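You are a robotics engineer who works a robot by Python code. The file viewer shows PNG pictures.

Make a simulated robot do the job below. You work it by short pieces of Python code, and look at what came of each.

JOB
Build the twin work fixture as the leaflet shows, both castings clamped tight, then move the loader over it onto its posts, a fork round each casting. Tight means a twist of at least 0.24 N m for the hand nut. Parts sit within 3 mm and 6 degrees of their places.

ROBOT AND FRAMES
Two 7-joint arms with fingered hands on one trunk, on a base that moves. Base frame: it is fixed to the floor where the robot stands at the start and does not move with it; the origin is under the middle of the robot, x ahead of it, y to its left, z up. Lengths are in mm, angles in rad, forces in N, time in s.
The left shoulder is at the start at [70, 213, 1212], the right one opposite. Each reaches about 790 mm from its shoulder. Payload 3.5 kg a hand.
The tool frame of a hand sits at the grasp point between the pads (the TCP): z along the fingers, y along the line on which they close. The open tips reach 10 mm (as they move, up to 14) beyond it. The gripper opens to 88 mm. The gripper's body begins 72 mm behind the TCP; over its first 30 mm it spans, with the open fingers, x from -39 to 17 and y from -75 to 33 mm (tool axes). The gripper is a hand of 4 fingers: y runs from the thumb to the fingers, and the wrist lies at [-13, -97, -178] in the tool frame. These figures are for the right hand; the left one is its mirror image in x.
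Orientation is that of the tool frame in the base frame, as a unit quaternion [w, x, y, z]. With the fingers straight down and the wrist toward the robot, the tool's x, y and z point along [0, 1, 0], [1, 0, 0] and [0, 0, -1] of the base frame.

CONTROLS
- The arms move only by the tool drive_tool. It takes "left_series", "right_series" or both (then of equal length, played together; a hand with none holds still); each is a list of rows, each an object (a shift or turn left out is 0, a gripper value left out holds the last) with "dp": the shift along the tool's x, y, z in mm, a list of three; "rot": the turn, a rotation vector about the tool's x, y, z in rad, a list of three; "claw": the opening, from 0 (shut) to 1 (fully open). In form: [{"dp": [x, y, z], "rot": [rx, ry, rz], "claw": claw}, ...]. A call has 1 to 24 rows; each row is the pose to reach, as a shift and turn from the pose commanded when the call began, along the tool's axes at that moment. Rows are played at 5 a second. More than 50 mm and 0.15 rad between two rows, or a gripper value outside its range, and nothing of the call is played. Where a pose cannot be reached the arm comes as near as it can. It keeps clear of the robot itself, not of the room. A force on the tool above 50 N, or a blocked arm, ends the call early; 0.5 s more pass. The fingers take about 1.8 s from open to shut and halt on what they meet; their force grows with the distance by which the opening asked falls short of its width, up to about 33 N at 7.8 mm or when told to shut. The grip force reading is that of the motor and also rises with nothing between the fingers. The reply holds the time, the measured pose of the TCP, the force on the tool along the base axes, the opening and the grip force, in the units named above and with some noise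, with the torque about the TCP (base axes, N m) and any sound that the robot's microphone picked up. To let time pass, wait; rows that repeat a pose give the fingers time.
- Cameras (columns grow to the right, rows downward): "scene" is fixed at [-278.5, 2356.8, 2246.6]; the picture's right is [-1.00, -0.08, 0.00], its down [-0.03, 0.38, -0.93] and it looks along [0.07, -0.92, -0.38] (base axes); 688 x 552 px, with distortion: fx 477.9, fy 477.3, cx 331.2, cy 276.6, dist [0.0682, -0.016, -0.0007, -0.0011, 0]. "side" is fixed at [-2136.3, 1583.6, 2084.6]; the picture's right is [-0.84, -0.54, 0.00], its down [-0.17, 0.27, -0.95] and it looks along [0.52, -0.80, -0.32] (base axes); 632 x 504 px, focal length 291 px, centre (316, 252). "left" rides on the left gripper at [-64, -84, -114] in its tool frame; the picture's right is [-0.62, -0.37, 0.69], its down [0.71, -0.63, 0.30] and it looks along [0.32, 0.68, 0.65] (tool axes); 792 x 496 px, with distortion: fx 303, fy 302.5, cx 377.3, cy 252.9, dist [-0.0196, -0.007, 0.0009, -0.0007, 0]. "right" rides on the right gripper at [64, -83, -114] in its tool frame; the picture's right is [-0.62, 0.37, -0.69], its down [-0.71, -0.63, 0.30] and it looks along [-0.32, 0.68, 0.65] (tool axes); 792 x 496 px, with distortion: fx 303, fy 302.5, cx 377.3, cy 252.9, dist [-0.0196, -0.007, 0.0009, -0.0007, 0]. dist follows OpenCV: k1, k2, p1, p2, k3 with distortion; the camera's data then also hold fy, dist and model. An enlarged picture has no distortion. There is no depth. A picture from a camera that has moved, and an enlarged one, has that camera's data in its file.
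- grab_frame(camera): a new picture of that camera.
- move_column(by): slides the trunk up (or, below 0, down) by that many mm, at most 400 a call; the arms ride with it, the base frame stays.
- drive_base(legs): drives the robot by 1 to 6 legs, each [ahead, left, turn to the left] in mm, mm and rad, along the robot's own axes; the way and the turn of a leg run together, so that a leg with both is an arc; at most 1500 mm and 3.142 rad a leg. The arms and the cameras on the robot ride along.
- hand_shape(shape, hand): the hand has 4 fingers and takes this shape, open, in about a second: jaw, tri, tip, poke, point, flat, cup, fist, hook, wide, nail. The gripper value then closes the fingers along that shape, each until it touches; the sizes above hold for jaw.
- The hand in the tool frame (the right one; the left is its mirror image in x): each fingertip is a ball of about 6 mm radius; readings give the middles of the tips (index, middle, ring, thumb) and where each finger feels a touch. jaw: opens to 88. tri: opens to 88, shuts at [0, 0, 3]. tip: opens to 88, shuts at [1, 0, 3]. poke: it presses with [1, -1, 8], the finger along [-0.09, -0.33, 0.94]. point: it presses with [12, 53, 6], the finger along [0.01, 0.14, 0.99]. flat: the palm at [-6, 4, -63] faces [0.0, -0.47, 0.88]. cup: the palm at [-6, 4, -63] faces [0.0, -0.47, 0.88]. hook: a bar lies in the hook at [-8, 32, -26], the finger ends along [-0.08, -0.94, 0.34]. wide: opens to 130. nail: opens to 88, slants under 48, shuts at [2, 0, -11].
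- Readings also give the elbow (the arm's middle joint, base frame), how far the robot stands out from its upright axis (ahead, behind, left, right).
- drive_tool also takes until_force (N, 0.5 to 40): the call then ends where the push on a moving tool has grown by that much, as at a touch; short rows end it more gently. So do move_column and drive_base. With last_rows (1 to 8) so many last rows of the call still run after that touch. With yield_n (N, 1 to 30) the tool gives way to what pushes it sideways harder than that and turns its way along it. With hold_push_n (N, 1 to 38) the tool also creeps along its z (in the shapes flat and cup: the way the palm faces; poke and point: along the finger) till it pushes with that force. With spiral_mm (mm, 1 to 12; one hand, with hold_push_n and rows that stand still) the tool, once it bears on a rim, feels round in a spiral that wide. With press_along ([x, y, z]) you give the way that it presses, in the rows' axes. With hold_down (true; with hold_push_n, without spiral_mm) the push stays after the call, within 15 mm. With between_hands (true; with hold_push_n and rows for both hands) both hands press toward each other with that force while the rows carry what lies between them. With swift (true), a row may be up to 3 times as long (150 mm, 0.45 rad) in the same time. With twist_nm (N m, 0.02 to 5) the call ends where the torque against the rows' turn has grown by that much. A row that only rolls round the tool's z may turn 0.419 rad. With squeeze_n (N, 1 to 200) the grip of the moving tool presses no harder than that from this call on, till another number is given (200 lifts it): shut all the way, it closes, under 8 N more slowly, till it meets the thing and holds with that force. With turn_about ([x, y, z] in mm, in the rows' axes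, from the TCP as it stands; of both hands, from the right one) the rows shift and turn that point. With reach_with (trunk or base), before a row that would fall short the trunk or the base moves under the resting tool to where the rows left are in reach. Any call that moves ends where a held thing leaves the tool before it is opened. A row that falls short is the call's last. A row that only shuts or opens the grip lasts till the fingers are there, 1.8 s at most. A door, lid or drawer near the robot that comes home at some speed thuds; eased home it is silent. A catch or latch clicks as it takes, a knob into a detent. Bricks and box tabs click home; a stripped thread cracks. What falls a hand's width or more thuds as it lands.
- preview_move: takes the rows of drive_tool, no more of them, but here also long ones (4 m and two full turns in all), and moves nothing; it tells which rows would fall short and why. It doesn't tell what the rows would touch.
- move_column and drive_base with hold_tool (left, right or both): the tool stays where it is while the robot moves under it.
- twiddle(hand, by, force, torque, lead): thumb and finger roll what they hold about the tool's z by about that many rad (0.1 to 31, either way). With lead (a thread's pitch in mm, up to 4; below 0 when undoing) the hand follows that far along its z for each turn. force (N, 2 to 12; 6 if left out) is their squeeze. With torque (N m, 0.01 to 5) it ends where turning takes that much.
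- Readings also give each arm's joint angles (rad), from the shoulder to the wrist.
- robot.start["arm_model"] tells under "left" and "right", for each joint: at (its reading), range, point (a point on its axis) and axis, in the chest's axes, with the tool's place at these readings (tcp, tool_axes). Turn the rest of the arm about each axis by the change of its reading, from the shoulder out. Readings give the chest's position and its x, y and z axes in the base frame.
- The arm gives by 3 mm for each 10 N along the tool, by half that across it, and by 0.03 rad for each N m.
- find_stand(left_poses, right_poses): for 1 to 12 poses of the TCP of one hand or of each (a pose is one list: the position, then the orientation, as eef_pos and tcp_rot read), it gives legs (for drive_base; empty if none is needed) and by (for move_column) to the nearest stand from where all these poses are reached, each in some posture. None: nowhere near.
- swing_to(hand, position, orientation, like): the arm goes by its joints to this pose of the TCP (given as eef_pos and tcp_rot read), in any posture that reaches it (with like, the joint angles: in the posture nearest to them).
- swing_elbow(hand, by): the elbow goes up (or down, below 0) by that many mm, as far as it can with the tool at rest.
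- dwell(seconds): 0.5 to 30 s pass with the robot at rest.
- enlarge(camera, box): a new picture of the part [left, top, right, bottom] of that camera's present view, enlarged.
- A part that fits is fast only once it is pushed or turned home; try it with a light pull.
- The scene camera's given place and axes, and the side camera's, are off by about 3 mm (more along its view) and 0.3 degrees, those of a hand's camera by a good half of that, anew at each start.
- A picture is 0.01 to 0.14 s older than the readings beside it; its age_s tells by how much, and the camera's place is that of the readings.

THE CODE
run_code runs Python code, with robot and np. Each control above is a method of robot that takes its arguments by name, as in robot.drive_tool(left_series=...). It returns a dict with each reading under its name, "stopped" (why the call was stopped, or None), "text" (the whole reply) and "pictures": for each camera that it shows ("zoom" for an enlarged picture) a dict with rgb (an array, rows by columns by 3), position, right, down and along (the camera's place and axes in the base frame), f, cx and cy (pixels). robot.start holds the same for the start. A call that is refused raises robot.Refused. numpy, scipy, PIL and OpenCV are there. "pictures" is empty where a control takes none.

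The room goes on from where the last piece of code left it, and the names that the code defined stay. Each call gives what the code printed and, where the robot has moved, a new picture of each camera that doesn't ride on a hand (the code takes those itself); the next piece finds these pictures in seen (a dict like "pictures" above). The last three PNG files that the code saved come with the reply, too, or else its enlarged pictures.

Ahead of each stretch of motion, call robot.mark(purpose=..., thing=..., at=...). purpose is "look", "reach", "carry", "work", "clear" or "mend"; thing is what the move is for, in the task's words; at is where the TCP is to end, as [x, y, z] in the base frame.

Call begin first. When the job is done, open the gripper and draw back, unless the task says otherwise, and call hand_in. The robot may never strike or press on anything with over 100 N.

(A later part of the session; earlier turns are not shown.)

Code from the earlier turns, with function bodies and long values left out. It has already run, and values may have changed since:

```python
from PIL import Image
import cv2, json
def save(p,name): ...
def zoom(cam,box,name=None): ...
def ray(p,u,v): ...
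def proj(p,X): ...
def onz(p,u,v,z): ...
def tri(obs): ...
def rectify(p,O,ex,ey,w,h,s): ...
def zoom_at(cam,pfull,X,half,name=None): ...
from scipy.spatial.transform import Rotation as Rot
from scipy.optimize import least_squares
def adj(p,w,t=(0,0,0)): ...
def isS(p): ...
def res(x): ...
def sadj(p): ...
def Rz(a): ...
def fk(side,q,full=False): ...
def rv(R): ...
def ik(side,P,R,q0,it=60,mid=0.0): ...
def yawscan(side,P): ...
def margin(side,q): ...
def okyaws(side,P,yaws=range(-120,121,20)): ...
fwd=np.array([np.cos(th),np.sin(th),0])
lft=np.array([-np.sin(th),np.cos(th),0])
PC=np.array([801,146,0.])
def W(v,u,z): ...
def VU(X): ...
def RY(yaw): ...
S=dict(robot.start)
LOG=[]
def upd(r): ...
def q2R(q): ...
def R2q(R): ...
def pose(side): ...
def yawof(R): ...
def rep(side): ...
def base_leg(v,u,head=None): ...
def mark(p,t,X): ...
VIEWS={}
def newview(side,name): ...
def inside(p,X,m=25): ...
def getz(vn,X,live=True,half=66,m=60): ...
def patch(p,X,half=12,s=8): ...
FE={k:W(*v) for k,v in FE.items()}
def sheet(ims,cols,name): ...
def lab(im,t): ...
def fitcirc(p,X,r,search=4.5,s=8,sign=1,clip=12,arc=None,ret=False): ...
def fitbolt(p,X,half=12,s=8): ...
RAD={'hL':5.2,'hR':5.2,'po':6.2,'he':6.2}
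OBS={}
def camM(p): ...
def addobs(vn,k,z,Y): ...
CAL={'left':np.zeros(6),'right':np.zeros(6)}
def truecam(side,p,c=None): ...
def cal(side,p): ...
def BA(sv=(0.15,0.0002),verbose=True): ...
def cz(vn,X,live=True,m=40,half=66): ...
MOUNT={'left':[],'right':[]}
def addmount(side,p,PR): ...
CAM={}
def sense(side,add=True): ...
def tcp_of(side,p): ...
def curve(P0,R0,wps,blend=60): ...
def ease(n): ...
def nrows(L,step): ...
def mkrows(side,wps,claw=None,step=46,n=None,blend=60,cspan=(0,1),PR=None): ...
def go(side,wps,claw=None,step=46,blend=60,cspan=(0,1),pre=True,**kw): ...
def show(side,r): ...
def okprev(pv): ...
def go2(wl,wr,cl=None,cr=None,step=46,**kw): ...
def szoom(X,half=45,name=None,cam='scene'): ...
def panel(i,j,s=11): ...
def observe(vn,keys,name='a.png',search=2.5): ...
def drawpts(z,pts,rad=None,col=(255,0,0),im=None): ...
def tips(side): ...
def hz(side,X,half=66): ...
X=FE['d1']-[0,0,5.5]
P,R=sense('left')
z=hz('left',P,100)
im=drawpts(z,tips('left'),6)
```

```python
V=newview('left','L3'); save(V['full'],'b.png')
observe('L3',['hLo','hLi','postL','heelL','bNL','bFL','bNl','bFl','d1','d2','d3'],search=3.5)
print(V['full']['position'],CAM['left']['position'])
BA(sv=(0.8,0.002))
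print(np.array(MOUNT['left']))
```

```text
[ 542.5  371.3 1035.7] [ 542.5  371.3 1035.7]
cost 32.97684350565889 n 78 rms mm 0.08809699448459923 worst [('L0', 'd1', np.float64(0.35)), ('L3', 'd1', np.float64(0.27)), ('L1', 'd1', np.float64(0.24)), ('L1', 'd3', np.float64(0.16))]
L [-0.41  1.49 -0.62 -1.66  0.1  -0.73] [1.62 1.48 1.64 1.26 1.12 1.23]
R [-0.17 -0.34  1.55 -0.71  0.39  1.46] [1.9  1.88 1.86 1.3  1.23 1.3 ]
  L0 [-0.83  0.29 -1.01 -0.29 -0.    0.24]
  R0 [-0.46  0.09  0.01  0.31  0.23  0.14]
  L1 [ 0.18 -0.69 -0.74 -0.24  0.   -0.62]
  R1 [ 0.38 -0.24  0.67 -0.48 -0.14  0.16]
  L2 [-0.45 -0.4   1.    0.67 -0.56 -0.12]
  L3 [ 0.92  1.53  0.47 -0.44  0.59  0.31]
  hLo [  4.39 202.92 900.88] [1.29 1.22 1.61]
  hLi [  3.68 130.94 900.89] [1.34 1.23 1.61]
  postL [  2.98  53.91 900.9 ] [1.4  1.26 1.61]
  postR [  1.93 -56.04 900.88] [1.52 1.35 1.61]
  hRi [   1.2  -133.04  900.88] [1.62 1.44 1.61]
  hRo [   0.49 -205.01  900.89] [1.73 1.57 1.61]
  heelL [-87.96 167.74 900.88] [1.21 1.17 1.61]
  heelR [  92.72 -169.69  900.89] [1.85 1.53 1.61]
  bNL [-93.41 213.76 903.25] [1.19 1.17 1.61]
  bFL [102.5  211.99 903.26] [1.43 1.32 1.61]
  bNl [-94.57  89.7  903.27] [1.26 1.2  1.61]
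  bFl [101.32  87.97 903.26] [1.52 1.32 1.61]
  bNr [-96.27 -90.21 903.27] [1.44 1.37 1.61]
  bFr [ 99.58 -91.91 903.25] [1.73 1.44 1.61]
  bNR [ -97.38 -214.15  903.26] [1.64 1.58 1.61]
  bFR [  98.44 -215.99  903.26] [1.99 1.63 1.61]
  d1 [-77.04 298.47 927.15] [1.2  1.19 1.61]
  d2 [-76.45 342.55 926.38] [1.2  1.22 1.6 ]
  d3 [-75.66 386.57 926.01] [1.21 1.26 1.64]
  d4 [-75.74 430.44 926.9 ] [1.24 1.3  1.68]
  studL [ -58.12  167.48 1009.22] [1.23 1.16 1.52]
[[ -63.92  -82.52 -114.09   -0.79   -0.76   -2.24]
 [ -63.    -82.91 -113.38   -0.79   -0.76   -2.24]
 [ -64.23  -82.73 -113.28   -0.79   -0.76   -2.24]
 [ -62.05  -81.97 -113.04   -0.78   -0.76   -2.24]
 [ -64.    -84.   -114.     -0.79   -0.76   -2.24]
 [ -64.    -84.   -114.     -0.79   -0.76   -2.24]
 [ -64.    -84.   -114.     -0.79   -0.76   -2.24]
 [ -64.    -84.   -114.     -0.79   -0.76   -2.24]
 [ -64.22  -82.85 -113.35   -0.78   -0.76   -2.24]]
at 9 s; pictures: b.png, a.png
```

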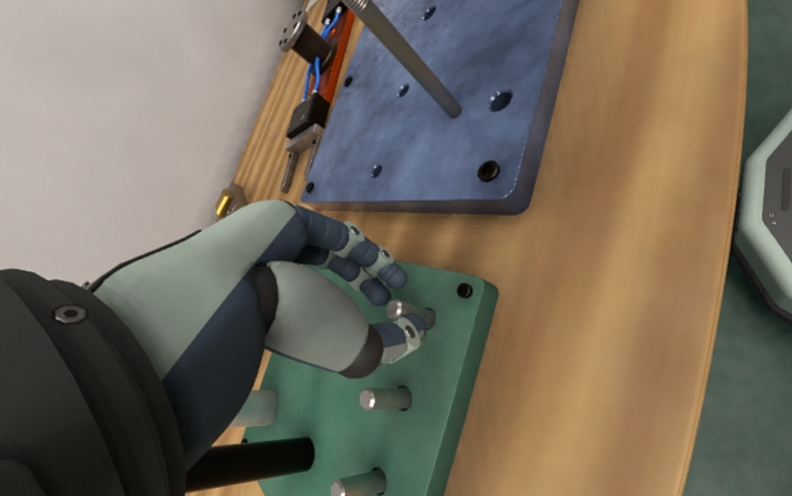

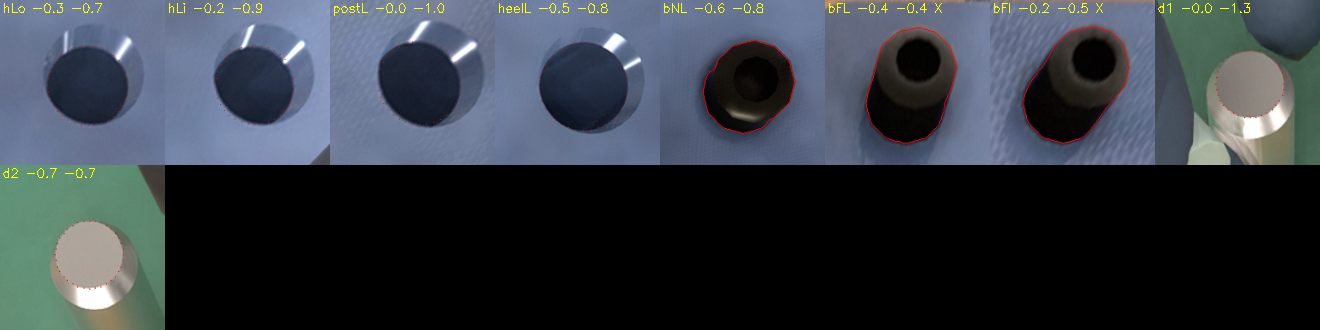

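```python
def grip(side,c=0.0,sq=None,n=1,**kw):
    if sq is not None: kw['squeeze_n']=sq
    r=upd(robot.drive_tool(**{side+'_series':[{'claw':c}]*n},**kw)); show(side,r); print(S[side+'_fingertips']); return r
r=grip('left',0,20); print(r['text'])
P,R=sense('left'); z=hz('left',P,66); save(z,'a.png'); _=szoom(P+[0,0,10],20,'b.png')
```

```text
left vuz [-75.67 296.79 922.36] yaw -34.9 tilt [-0.    0.21] F [-0.43  0.97 -0.1 ] M [0.05, -0.02, -0.01] w 1.5 gf 14.1 stop: None t 10.3
    left_mean force : [0.04, -0.04, -0.05]
    left_touch : [[-3.4, 3.8, 3.3], [4.8, 4.0, 3.7], None, [-0.2, -2.7, 2.4]]
    right_mean force : [0.08, 0.19, -0.03]
    left joints allow a turn about the tool's z of : [2.793, -4.887]
[[-8.4, 5.5, 2.8], [8.9, 5.7, 3.9], [20.8, -5.6, -48.1], [-0.9, -6.4, 1.9]]
clock: 10.3
left_eef_pos: [641.2, 407.7, 922.9]
left_tcp_rot: [-0.001, 0.808, 0.59, 0.002]
left_wrist_force: [-0.7, 0.8, -0.1]
left_mean force: [0.04, -0.04, -0.05]
left_moment: [0.05, -0.02, -0.01]
left_grip_width: 1.5
left_finger_force: 14.1
left_shape: tri
left_fingertips: [[-8.4, 5.5, 2.8], [8.9, 5.7, 3.9], [20.8, -5.6, -48.1], [-0.9, -6.4, 1.9]]
left_touch: [[-3.4, 3.8, 3.3], [4.8, 4.0, 3.7], -, [-0.2, -2.7, 2.4]]
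left_joint angles: [2.169, 0.414, -0.831, 1.934, -1.105, -0.017, -1.222]
left_elbow: [555.6, 342.8, 1341.8]
right_eef_pos: [972.2, -273.3, 1132.7]
right_tcp_rot: [0.001, 0.724, 0.69, -0.002]
right_wrist_force: [-0.2, -0.1, 0.1]
right_mean force: [0.08, 0.19, -0.03]
right_moment: [-0.02, 0.04, -0.05]
right_grip_width: 87.2
right_finger_force: 0.0
right_shape: jaw
right_fingertips: [[5.0, 48.6, 2.5], [-8.7, 49.6, 2.3], [-22.4, 49.7, -0.1], [-0.4, -49.7, 0.3]]
right_joint angles: [2.679, 0.904, 0.634, 1.864, 1.136, 0.002, -0.44]
right_elbow: [675.8, -443.9, 1378.3]
left joints allow a turn about the tool's z of: [2.793, -4.887]
trunk travel left (down, up): [-775.0, 65.0]
robot x, y, heading: [373.7, -80.3, 0.308]
stands out: [572.0, 265.0, 538.0, 512.0]
chest position: [379.4, -81.8, 1211.3]
chest axes: [[0.9543, 0.2988, -0.0028], [-0.2988, 0.9543, -0.0002], [0.0027, 0.001, 1.0]]
at 10 s; pictures: scene, side, a.png, b.png
```

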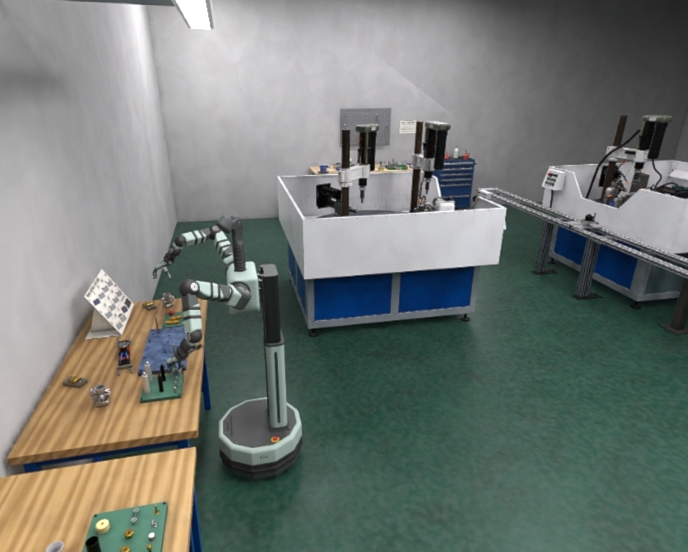

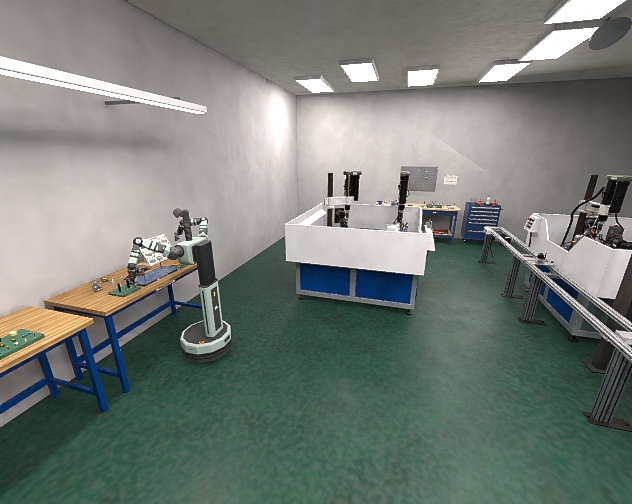

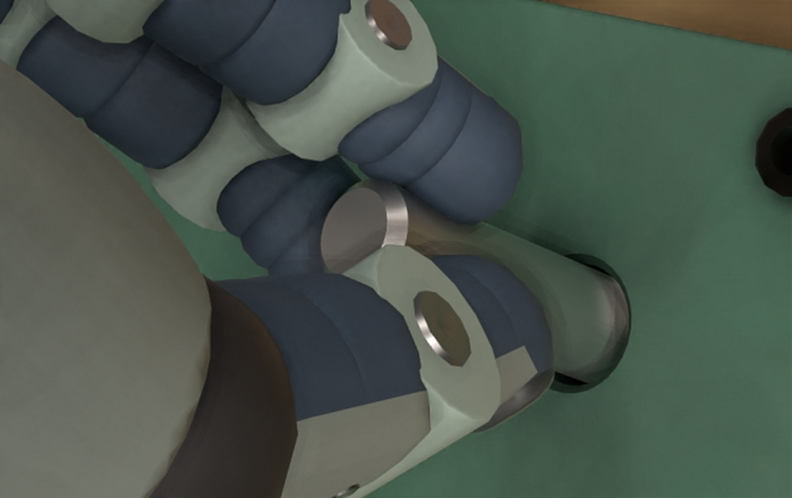

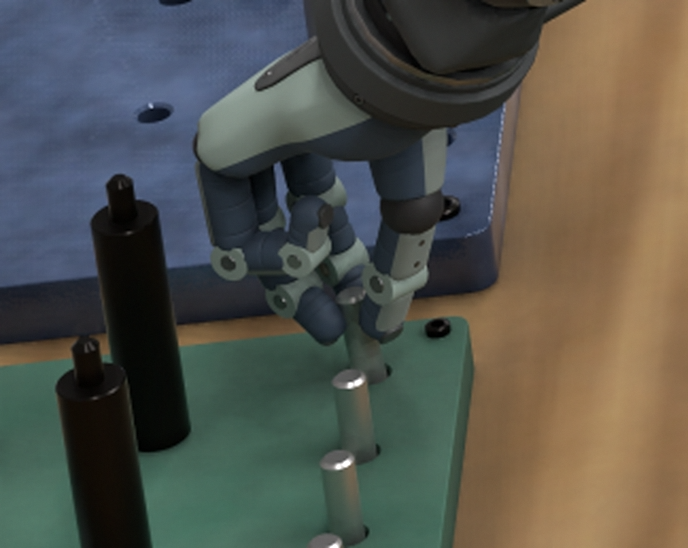

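```python
def at(X,z): Y=np.array(X,float).copy(); Y[2]=z; return Y
P,R=sense('left')
mark('carry','dowel',at(FE['hLo'],921))
r=go('left',[(at(P,965),R,18),(at(FE['hLo'],965),RY(-35),18),(at(FE['hLo'],950),RY(-35))],step=30)
print(S['left_fingertips'],S.get('left_touch'))
V=newview('left','L4'); save(V['full'],'b.png')
P,R=sense('left'); z=hz('left',P-[0,0,20],70); save(z,'a.png'); _=szoom(P-[0,0,10],20,'c.png')
```

```text
left vuz [  5.83 204.17 948.2 ] yaw -34.9 tilt [-0.    0.18] F [0.77 1.12 0.4 ] M [-0.01, 0.02, 0.03] w 0.0 gf 19.9 stop: None t 12.4
    left joints allow a turn about the tool's z of : [2.618, -1.047]
[[-4.4, 0.9, 2.2], [8.0, -7.3, -2.6], [21.2, -2.6, -54.7], [1.1, 4.4, -1.2]] [[-3.4, 3.8, 3.3], [4.8, 4.0, 3.7], None, [-0.2, -2.7, 2.4]]
at 12 s; pictures: scene, side, b.png, a.png, c.png
```

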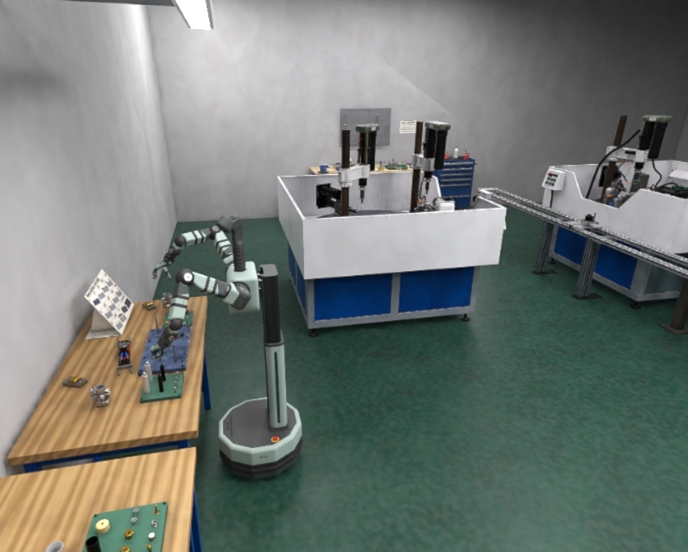

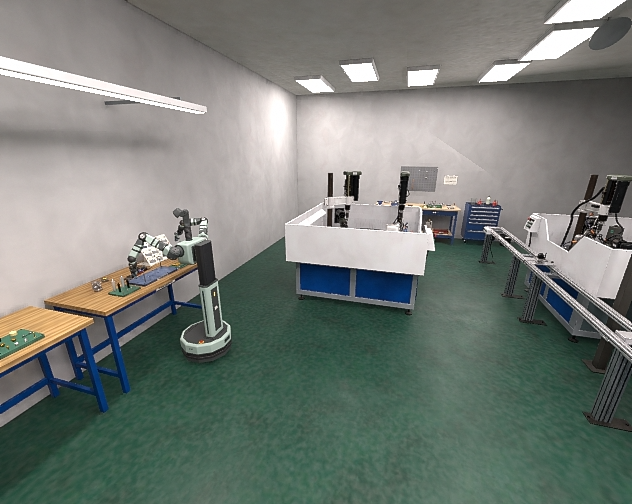

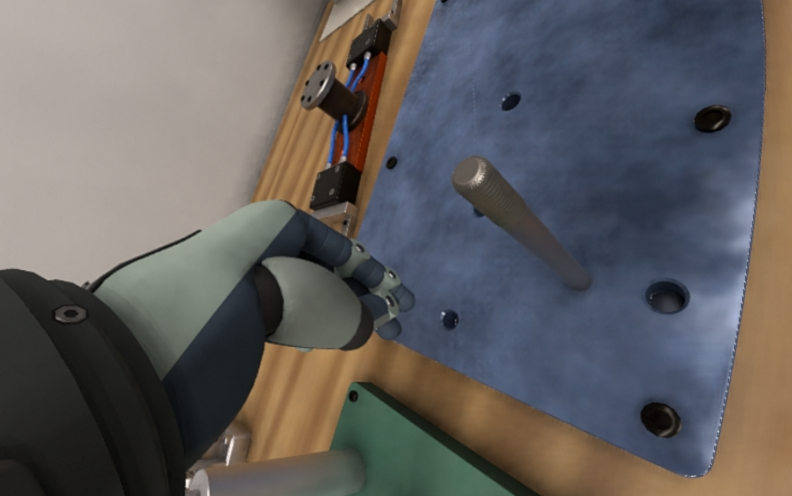

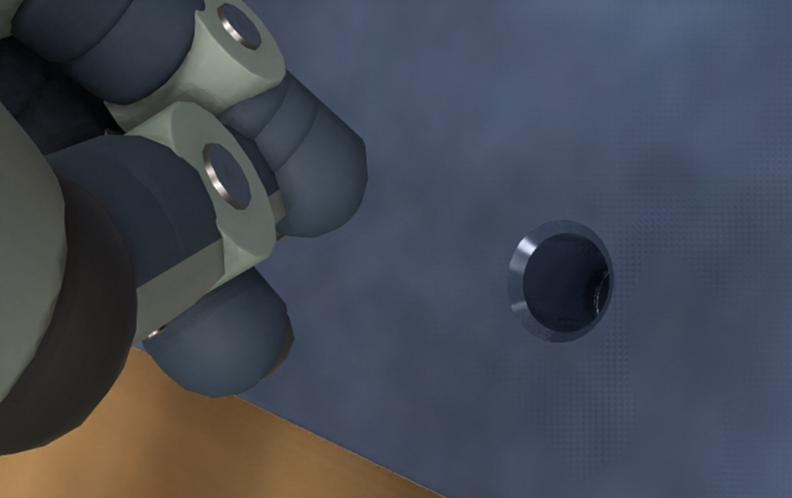

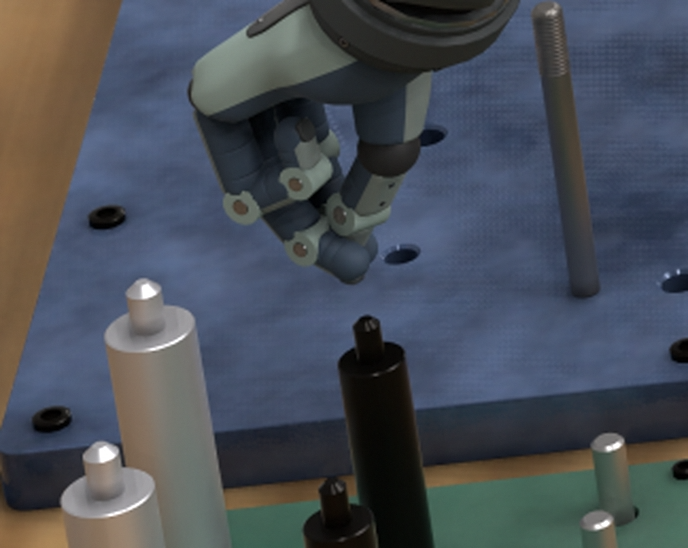

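```python
print(LOG[-1]['text'])
z=szoom(FE['d2'],28); Image.fromarray(drawpts(z,[FE[k] for k in('d1','d2','d3','d4')])).save('a.png')
z=szoom(FE['d2'],20,cam='side'); Image.fromarray(drawpts(z,[FE[k] for k in('d1','d2','d3','d4')])).save('b.png')
```

```text
clock: 12.4
left_eef_pos: [745.5, 343.3, 948.0]
left_tcp_rot: [-0.001, 0.808, 0.59, 0.002]
left_wrist_force: [0.4, 1.3, 0.4]
left_moment: [-0.01, 0.02, 0.03]
left_grip_width: 0.0
left_finger_force: 19.9
left_shape: tri
left_fingertips: [[-4.4, 0.9, 2.2], [8.0, -7.3, -2.6], [21.2, -2.6, -54.7], [1.1, 4.4, -1.2]]
left_joint angles: [2.211, 0.124, -0.625, 1.911, -0.96, 0.075, -0.881]
left_elbow: [598.7, 268.2, 1364.5]
right_eef_pos: [972.3, -273.7, 1132.3]
right_tcp_rot: [0.001, 0.724, 0.69, -0.002]
right_wrist_force: [0.0, -0.1, 1.1]
right_moment: [-0.02, -0.03, 0.03]
right_grip_width: 87.2
right_finger_force: 0.0
right_shape: jaw
right_fingertips: [[5.0, 48.6, 2.5], [-8.7, 49.6, 2.3], [-22.4, 49.7, -0.1], [-0.4, -49.7, 0.3]]
right_joint angles: [2.681, 0.906, 0.632, 1.866, 1.136, 0.002, -0.44]
right_elbow: [674.7, -443.7, 1375.9]
left joints allow a turn about the tool's z of: [2.618, -1.047]
trunk travel left (down, up): [-775.0, 65.0]
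robot x, y, heading: [373.7, -80.3, 0.308]
stands out: [572.0, 265.0, 443.0, 513.0]
chest position: [379.5, -80.7, 1210.5]
chest axes: [[0.9543, 0.2988, -0.0031], [-0.2988, 0.9543, 0.0], [0.0029, 0.0009, 1.0]]
at 12 s; pictures: a.png, b.png
```

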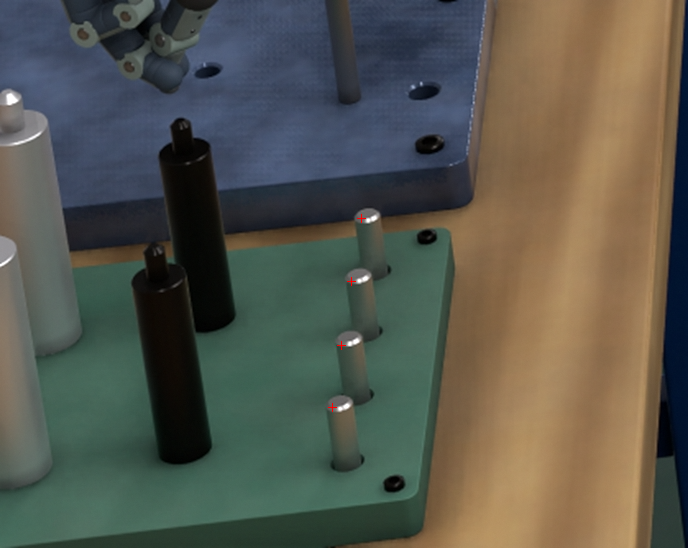

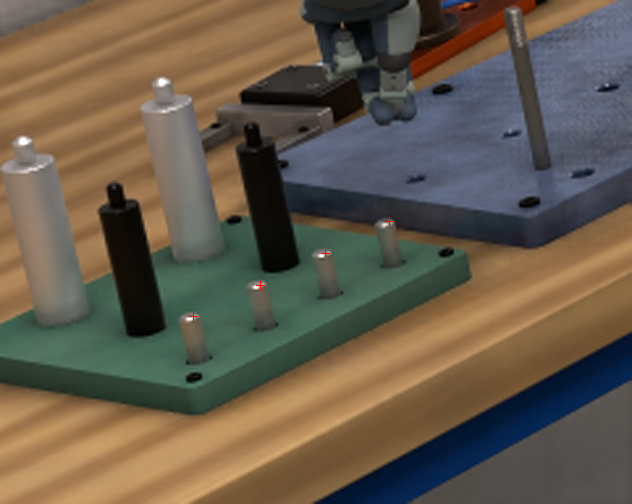

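```python
def upd(r):
    for k in list(S):
        if k.endswith('_touch') or 'mean force' in k: del S[k]
    for k,v in r.items():
        if k!='pictures': S[k]=v
    LOG.append({k:v for k,v in r.items() if k!='pictures'}); return r
observe('L4',['hLo','postL','heelL','bNL','bNl','bFl'],name='c.png')
BA(sv=(0.5,0.001),verbose=False)
mark('mend','dowel',FE['d1']-[0,0,7])
r=upd(robot.hand_shape(shape='tip',hand='left')); print(S['left_fingertips'])
r=go('left',[(at(FE['d1'],955),RY(-35),20),(at(FE['d1'],942),RY(-35))],claw=.3,step=35,cspan=(0,.6))
print(S['left_fingertips'])
V=newview('left','L5'); save(V['full'],'b.png')
observe('L5',['hLo','hLi','postL','heelL','bNL','d2','d3'],name='a.png')
```

```text
cost 43.10557394104485 n 84 rms mm 0.09206722387200679 worst [('L0', 'd1', np.float64(0.34)), ('L3', 'd1', np.float64(0.29)), ('L1', 'd1', np.float64(0.24)), ('L0', 'studL', np.float64(0.18))]
L [-0.18  1.88 -0.54 -1.8  -0.11 -0.54] [1.22 1.04 1.28 1.13 0.93 1.12]
R [-0.6  -0.2   1.83 -0.68  0.24  1.63] [1.47 1.42 1.47 1.19 1.03 1.17]
[[-0.7, 48.0, 2.5], [6.3, -3.2, -38.7], [20.9, -5.0, -47.7], [0.0, -46.7, 1.7]]
left vuz [-77.28 300.81 942.58] yaw -35.1 tilt [-0.03 -0.35] F [-1.04  1.37 -0.4 ] M [0.0, -0.02, -0.01] w 26.1 gf 0.1 stop: None t 15.1
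    left joints allow a turn about the tool's z of : [2.793, -1.745]
[[-0.5, 14.4, 2.2], [6.3, -2.6, -40.8], [20.9, -5.0, -47.7], [-0.5, -20.5, 2.0]]
at 15 s; pictures: scene, side, c.png, b.png, a.png
```

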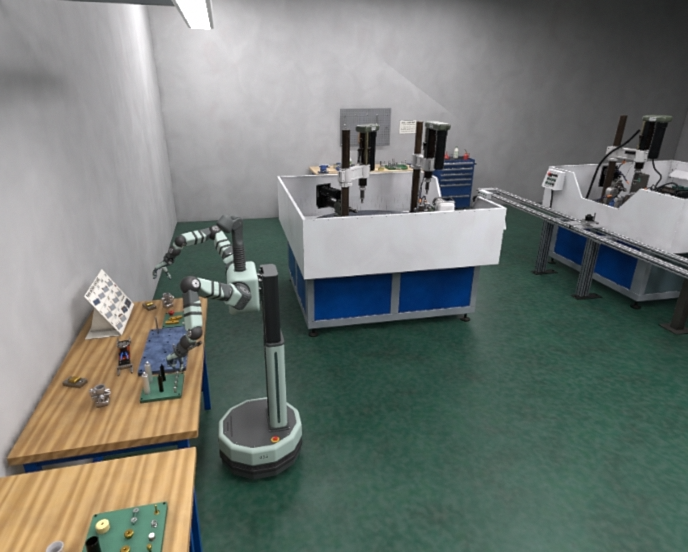

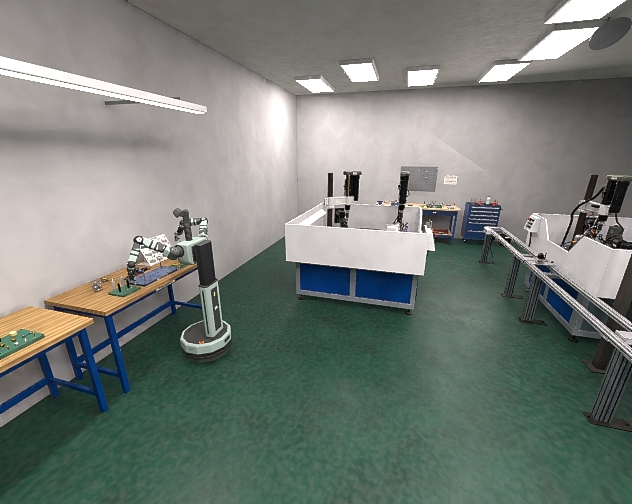

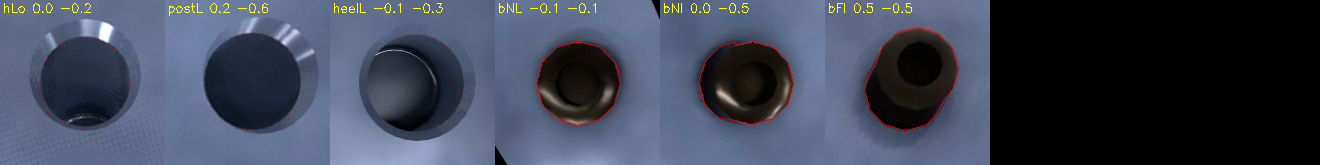

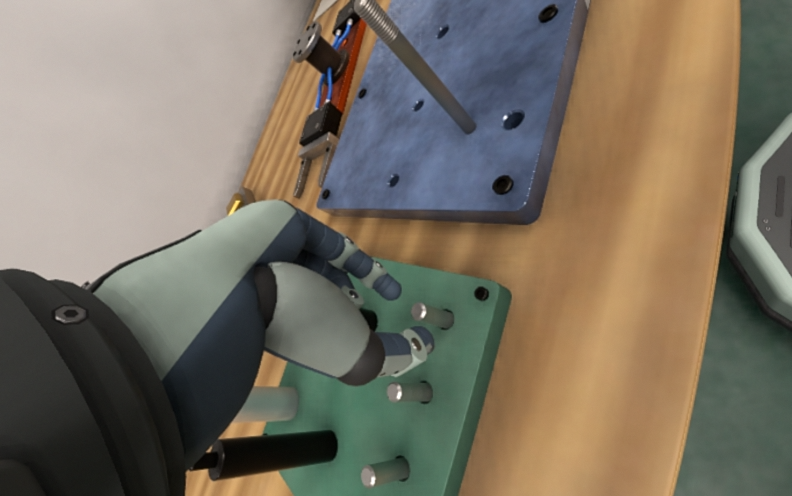

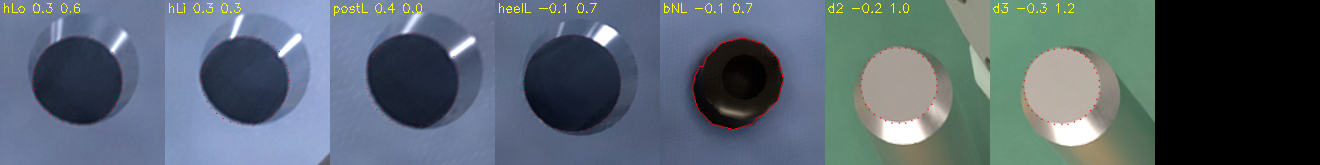

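```python
def dowel_top(side,X,name=None):
    sense(side); z=hz(side,X); Y,rr,sc,im=fitcirc(z,X,3.8,search=3,sign=0)
    if name: Image.fromarray(cv2.resize(im,None,fx=2,fy=2)).save(name)
    print('dowel top',VU(Y),'r %.2f sc %.1f'%(rr,sc)); return Y
for k in [k for k in OBS if k[1]=='d1' and k[0]=='L3']: del OBS[k]
Y=dowel_top('left',FE['d1'],'c.png')
R=RY(-35); X=Y-R@np.array([-0.6,-1.5,-7.0])
r=go('left',[(X,R)],step=15)
P,R=sense('left'); Y2=dowel_top('left',Y,'c.png'); print('dowel in tool',R.T@(Y2-P),S['left_fingertips'])
z=hz('left',P,66); save(z,'a.png')
```

```text
dowel top [-77.2  299.4  927.28] r 3.78 sc 9.5
left vuz [-76.36 298.07 919.79] yaw -35.0 tilt [-0.11 -0.18] F [ 0.1  -0.35 -0.1 ] M [0.0, 0.01, -0.01] w 27.3 gf 0.0 stop: None t 15.9
    left joints allow a turn about the tool's z of : [2.793, -4.887]
dowel top [-79.51 298.49 927.28] r 3.79 sc 9.9
dowel in tool [-1.5  -2.82 -7.49] [[0.3, 19.1, 2.5], [6.3, -2.6, -40.8], [21.2, -6.1, -46.3], [-0.5, -20.5, 2.0]]
at 16 s; pictures: scene, side, c.png, a.png
```

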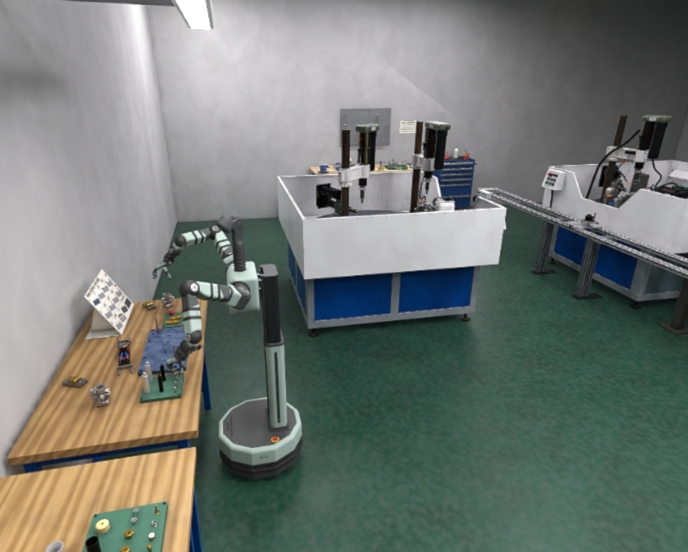

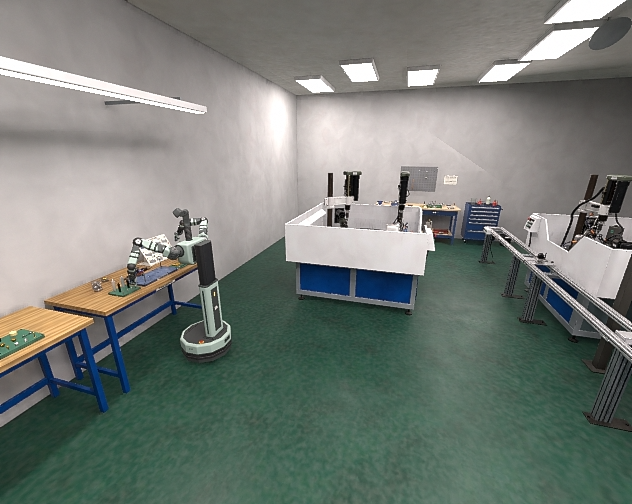

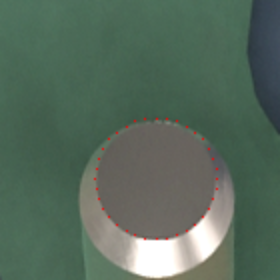

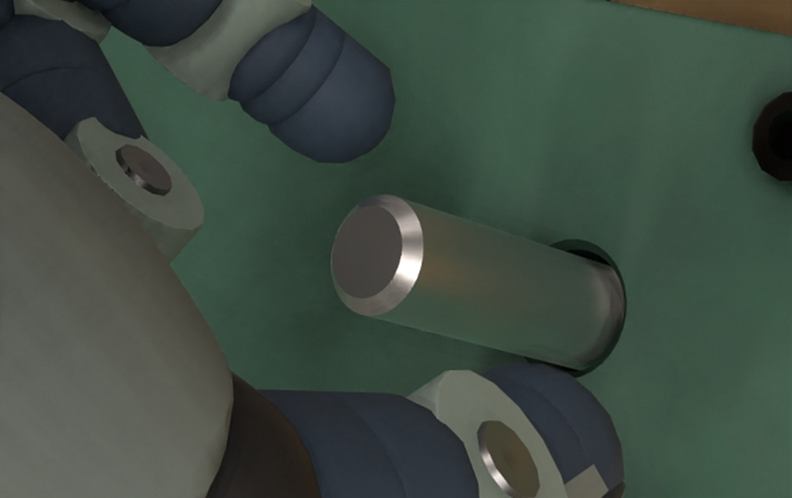

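```python
V=newview('left','L6')
observe('L6',['hLo','hLi','postL','heelL','bNL','d2','d3'],name='a.png',search=3.5)
BA(sv=(0.6,0.001))
print(np.array(MOUNT['left'])[:,:3])
for l in LOG[-2:]: print(l['left_eef_pos'],l['left_joint angles'],l['chest position'],l['chest axes'])
```

```text
cost 35.6838051405257 n 94 rms mm 0.0663494954435288 worst [('L1', 'd3', np.float64(0.22)), ('L0', 'studL', np.float64(0.16)), ('L1', 'bNl', np.float64(0.14)), ('L2', 'bFL', np.float64(0.12))]
L [-0.73  2.17 -0.64 -2.13 -0.15 -0.31] [1.26 1.03 1.3  1.18 0.96 1.13]
R [-0.39 -0.45  1.63 -0.81  0.    1.69] [1.52 1.43 1.5  1.22 1.08 1.21]
  L0 [-0.5  -0.02 -1.06 -0.2   0.23  0.11]
  R0 [-0.32  0.23 -0.12  0.31  0.2   0.11]
  L1 [ 0.1  -0.26 -0.46 -0.29 -0.07 -0.49]
  R1 [ 0.27 -0.28  0.3  -0.42 -0.2   0.08]
  L2 [ 0.24 -0.21  0.47  0.71 -0.14 -0.33]
  L3 [ 0.49  0.26  0.7  -0.07  0.52  0.1 ]
  L4 [-0.24  0.02  0.45  0.27  0.44 -0.01]
  L5 [-0.25  0.65  0.57  0.35 -0.6   0.47]
  L6 [ 0.08 -0.19 -0.86 -1.32 -0.41  0.09]
  hLo [  4.5  202.98 901.08] [0.98 0.98 1.46]
  hLi [  3.82 131.06 901.08] [1.01 0.99 1.46]
  postL [  3.13  54.08 901.08] [1.05 1.   1.46]
  postR [  2.07 -55.82 901.07] [1.14 1.05 1.46]
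  hRi [   1.34 -132.78  901.07] [1.22 1.11 1.46]
  hRo [   0.64 -204.71  901.07] [1.31 1.18 1.46]
  heelL [-87.76 167.88 901.06] [0.95 0.95 1.46]
  heelR [  92.8  -169.4   901.08] [1.36 1.18 1.46]
  bNL [-93.21 213.85 903.47] [0.94 0.94 1.46]
  bFL [102.54 212.09 903.44] [1.06 1.06 1.46]
  bNl [-94.33  89.81 903.46] [0.97 0.97 1.46]
  bFl [101.38  88.13 903.45] [1.11 1.05 1.46]
  bNr [-96.09 -89.98 903.46] [1.11 1.05 1.46]
  bFr [ 99.64 -91.65 903.45] [1.27 1.12 1.46]
  bNR [ -97.18 -213.82  903.46] [1.29 1.19 1.46]
  bFR [  98.51 -215.66  903.46] [1.51 1.25 1.46]
  d1 [-76.52 298.75 926.54] [0.98 0.96 1.53]
  d2 [-76.09 342.57 926.32] [0.97 0.98 1.46]
  d3 [-75.39 386.69 925.97] [0.99 1.01 1.48]
  d4 [-75.39 430.54 926.82] [1.03 1.04 1.56]
  studL [ -57.75  167.59 1009.19] [0.99 0.94 1.45]
[[ -63.92  -82.52 -114.09]
 [ -63.    -82.91 -113.38]
 [ -64.23  -82.73 -113.28]
 [ -62.05  -81.97 -113.04]
 [ -64.    -84.   -114.  ]
 [ -64.    -84.   -114.  ]
 [ -64.    -84.   -114.  ]
 [ -64.    -84.   -114.  ]
 [ -64.22  -82.85 -113.35]
 [ -64.22  -82.85 -113.45]
 [ -63.82  -81.92 -114.24]
 [ -63.28  -81.89 -114.34]
 [ -63.05  -82.99 -113.62]
 [ -64.08  -82.79 -113.06]]
[637.8, 410.1, 942.5] [2.224, 0.398, -0.878, 1.95, -1.126, -0.068, -1.204] [379.5, -80.6, 1211.0] [[0.9543, 0.2987, -0.0031], [-0.2988, 0.9543, -0.0001], [0.0029, 0.001, 1.0]]
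[639.7, 408.8, 920.3] [2.162, 0.426, -0.826, 1.922, -1.107, -0.024, -1.216] [379.2, -80.5, 1211.0] [[0.9543, 0.2988, -0.0029], [-0.2988, 0.9543, -0.0002], [0.0027, 0.0011, 1.0]]
at 16 s; pictures: a.png
```

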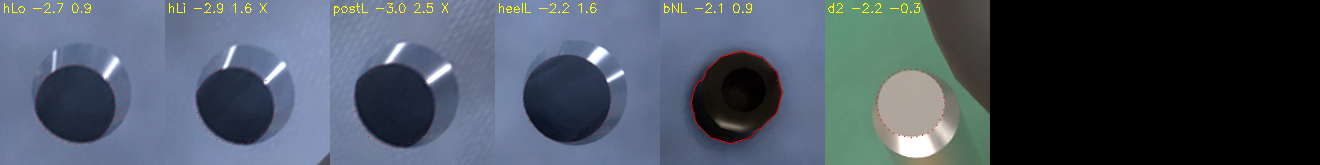

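```python
CORR={'left':(None,np.zeros(6)),'right':(None,np.zeros(6))}
def _key(p): return tuple(np.round(p['position'],1))
PVC={}
def cal(side,p):
    if p.get('_cal'): return p
    o,M=truecam(side,p,CAL[side]+PVC.get(_key(p),np.zeros(6))); q=dict(p); q['position']=o; q['right'],q['down'],q['along']=M.T; q['_cal']=True; return q
MT={'left':np.array([-63.8,-83.4,-113.8]),'right':np.array([64.2,-83.3,-114.1])}
def tcp_of(side,p):
    m=np.mean(MOUNT[side],0); o,M=truecam(side,p,PVC.get(_key(p),np.zeros(6)))
    R=M@Rot.from_rotvec(m[3:]).as_matrix().T; return o-R@MT[side],R
def pnp(vn,verbose=True):
    V=VIEWS[vn]; side=V['side']; ob=[(FE[k],d,k) for (v,k),d in OBS.items() if v==vn]
    if not ob: print('no landmarks'); return
    Xs=np.array([o[0] for o in ob]); D=np.array([o[1] for o in ob]); sg=np.array([.001]*3+[.7]*3)
    def res(x,e_=False):
        o,M=truecam(side,V['full'],CAL[side]+x); df=Xs-o; e=np.cross(df,D@M.T)
        if e_: return np.linalg.norm(e,axis=1)
        return np.concatenate([(e/(0.08+np.linalg.norm(df,axis=1)*0.0003)[:,None]).ravel(),x/sg])
    so=least_squares(res,np.zeros(6),x_scale=sg,loss='soft_l1',f_scale=2); PVC[_key(V['full'])]=so.x
    if verbose: print(vn,'corr',so.x*([1000]*3+[1]*3),{o[2]:round(float(e),2) for o,e in zip(ob,res(so.x,True))})
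def observe(vn,keys,name='a.png',search=3.5,tol=4):
    ims=[]; side=VIEWS[vn]['side']
    for k in keys:
        X=FE[k]; zc=cz(vn,X,m=70)
        if zc is None or not inside(zc,X,25): continue
        o_,d_=zc['position'],X-zc['position']; elev=np.degrees(np.arcsin(-d_[2]/np.linalg.norm(d_)))
        if k[0]=='b' or k[:2]=='tb':
            o=fitbolt(zc,X)
            if o is None: continue
        elif k[0] in 'dD': o=fitcirc(zc,X,3.8,search=search,sign=0)
        elif k in CIRC: o=fitcirc(zc,X,CIRC[k],search=search,sign=0)
        else:
            if elev<47:
                b=np.degrees(np.arctan2(d_@lft,d_@fwd)); o=fitcirc(zc,X,RAD[k[:2]],search=search,arc=(b-105,b+105))
            else: o=fitcirc(zc,X,RAD[k[:2]],search=search)
        Y,rr,sc,im=o; d=VU(Y)-VU(X)
        ok=np.linalg.norm(d)<tol and (5.6<rr<7.8 if k[0]=='b' else (4<rr<6.5 if k[:2]=='tb' else sc>3))
        if ok: addobs(vn,k,zc,Y)
        else: OBS.pop((vn,k),None)
        ims.append(lab(cv2.resize(im,(165,165)),'%s %.1f %.1f %s'%(k,d[0],d[1],'' if ok else 'X')))
    if ims and name: sheet(ims,8,name)
CIRC={}
def loc(side,keys,name=None):
    vn=side[0].upper()+str(len(VIEWS)+10); newview(side,vn); observe(vn,keys,name); pnp(vn); return vn
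for vn in VIEWS:
    if any(v==vn for v,_ in OBS): pnp(vn,False)
observe('L6',['hLo','hLi','postL','heelL','bNL','d2','d3'],name='a.png'); pnp('L6')
P,R=sense('left'); Y2=dowel_top('left',FE['d1']); print(VU(P),'dowel in tool',R.T@(Y2-P),S['left_fingertips'])
z=hz('left',P,80); Image.fromarray(drawpts(z,tips('left'),5.6)).save('b.png')
```

```text
L6 corr [ 0.68 -0.44 -0.85 -1.33 -0.28 -0.01] {'hLo': 0.07, 'heelL': 0.03, 'bNL': 0.05, 'd2': 0.03, 'hLi': 0.04, 'postL': 0.16}
dowel top [-76.51 298.75 926.54] r 3.85 sc 9.9
[-74.99 297.94 920.76] dowel in tool [-0.23 -1.71 -5.78] [[0.3, 19.1, 2.5], [6.3, -2.6, -40.8], [21.2, -6.1, -46.3], [-0.5, -20.5, 2.0]]
at 16 s; pictures: a.png, b.png
```

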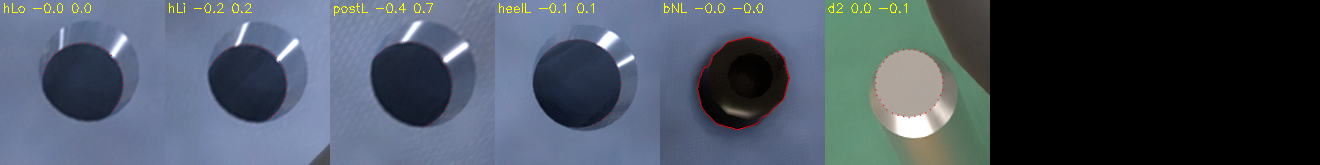

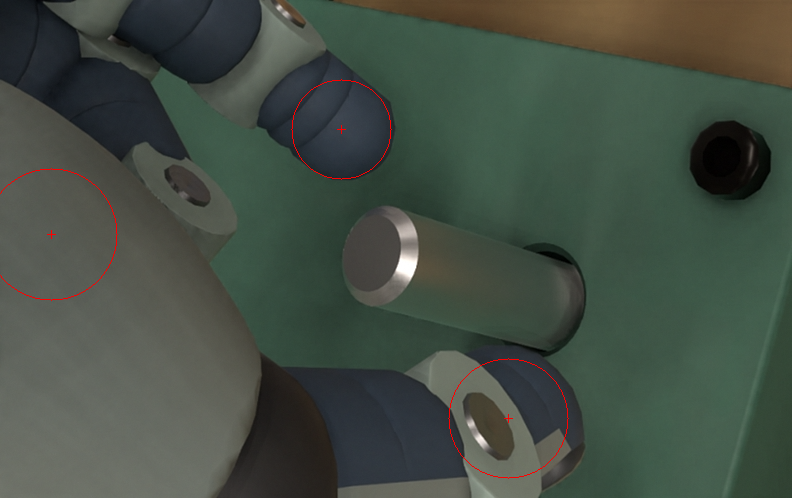

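```python
def show(side,r):
    P,R=sense(side)
    print('%s vuz'%side,VU(P),'yaw %.1f'%yawof(R),'tilt',np.degrees([R[:,2]@fwd,R[:,2]@lft]),'F',VU(np.array(S[side+'_wrist_force'])+PC),'M',S[side+'_moment'],'w',S[side+'_grip_width'],'gf',S[side+'_finger_force'],'stop:',r['stopped'],'t',S['clock'])
    for k,v in r.items():
        if k not in robot.start and k!='pictures' and 'joints allow' not in k and not k.startswith('left' if side=='right' else 'right'): print('   ',k,':',v)
r=grip('left',0,10,n=2)
P,R=sense('left'); z=hz('left',P,66); save(z,'a.png'); _=szoom(P+[0,0,10],20,'b.png')
```

```text
left vuz [-75.96 297.72 920.03] yaw -35.0 tilt [-0.09 -0.18] F [-0.21 -0.67 -0.4 ] M [0.0, 0.0, 0.0] w 6.8 gf 10.0 stop: None t 17.8
    left_mean force : [0.18, 0.12, 0.14]
    left_touch : [[0.1, 4.4, 2.8], None, None, [1.6, -4.8, 1.4]]
[[-0.5, 6.5, 2.9], [6.3, -2.2, -45.3], [21.4, -5.9, -51.4], [-0.3, -10.6, 1.2]]
at 18 s; pictures: scene, side, a.png, b.png
```

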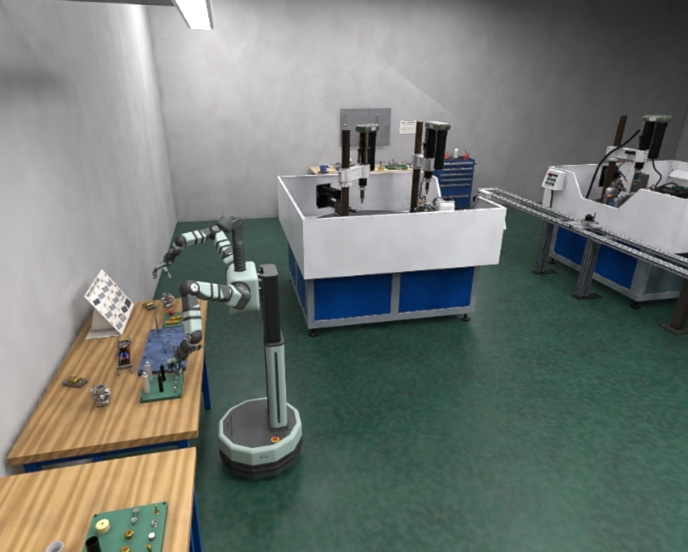

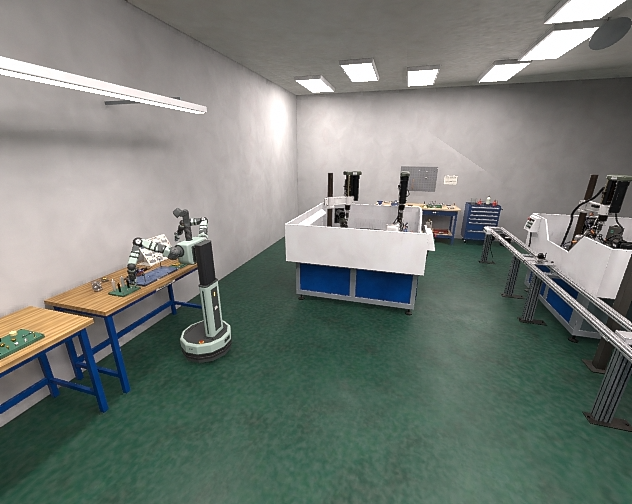

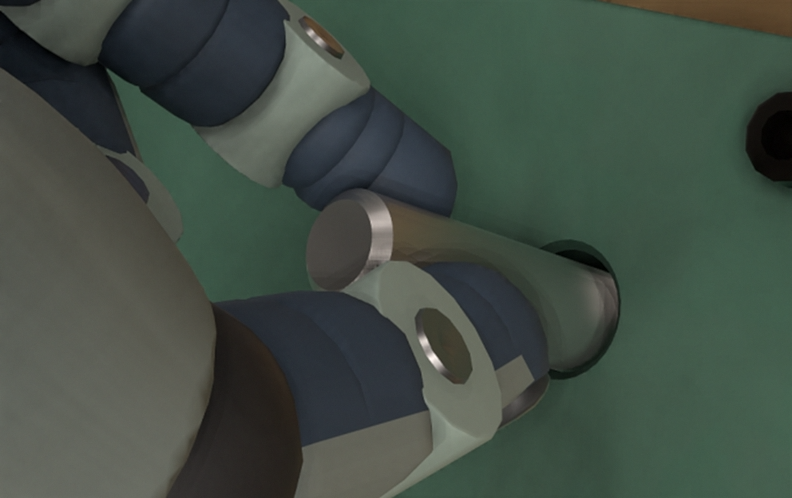

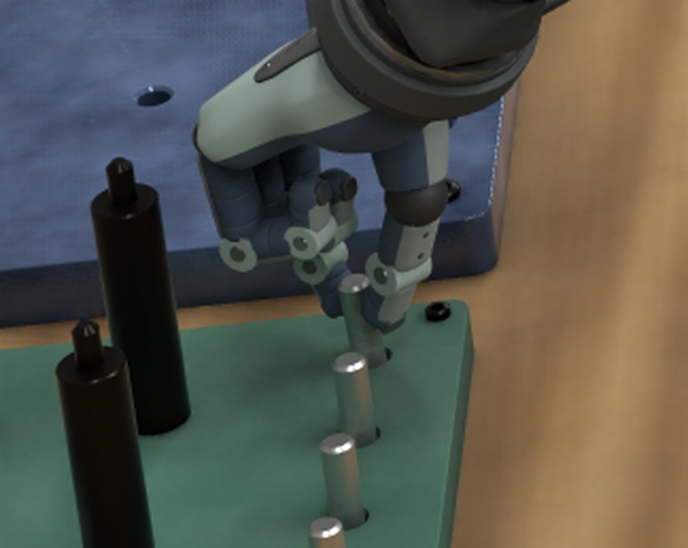

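```python
mark('carry','dowel',at(FE['hLo'],921))
r=upd(robot.drive_tool(left_series=[{'dp':[0,0,-z]} for z in(3,8,15,22,28,32)])); show('left',r); print(S['left_fingertips'])
vn=loc('left',['hLo','hLi','postL','heelL','bNL','d2','d3'])
P,R=sense('left'); z=hz('left',P-[0,0,10],66); save(z,'a.png'); zs=szoom(P-[0,0,10],20,'b.png'); zd=szoom(P-[0,0,10],20,'c.png','side')
```

```text
left vuz [-75.31 297.76 952.67] yaw -34.9 tilt [-0.17 -0.32] F [-0.34 -0.42 -0.9 ] M [0.0, -0.02, 0.0] w 6.7 gf 10.5 stop: None t 19.4
    left_touch : [[-0.6, 4.2, 2.3], None, None, [1.2, -5.3, 2.6]]
[[-0.5, 6.5, 2.9], [7.3, -2.2, -49.2], [21.2, -3.7, -54.8], [-0.3, -10.6, 1.2]]
L20 corr [ 0.24 -0.12 -0.05  0.61 -0.01  0.75] {'hLo': 0.04, 'hLi': 0.08, 'postL': 0.05, 'heelL': 0.09, 'bNL': 0.07, 'd2': 0.02, 'd3': 0.09}
at 19 s; pictures: scene, side, a.png, b.png, c.png
```

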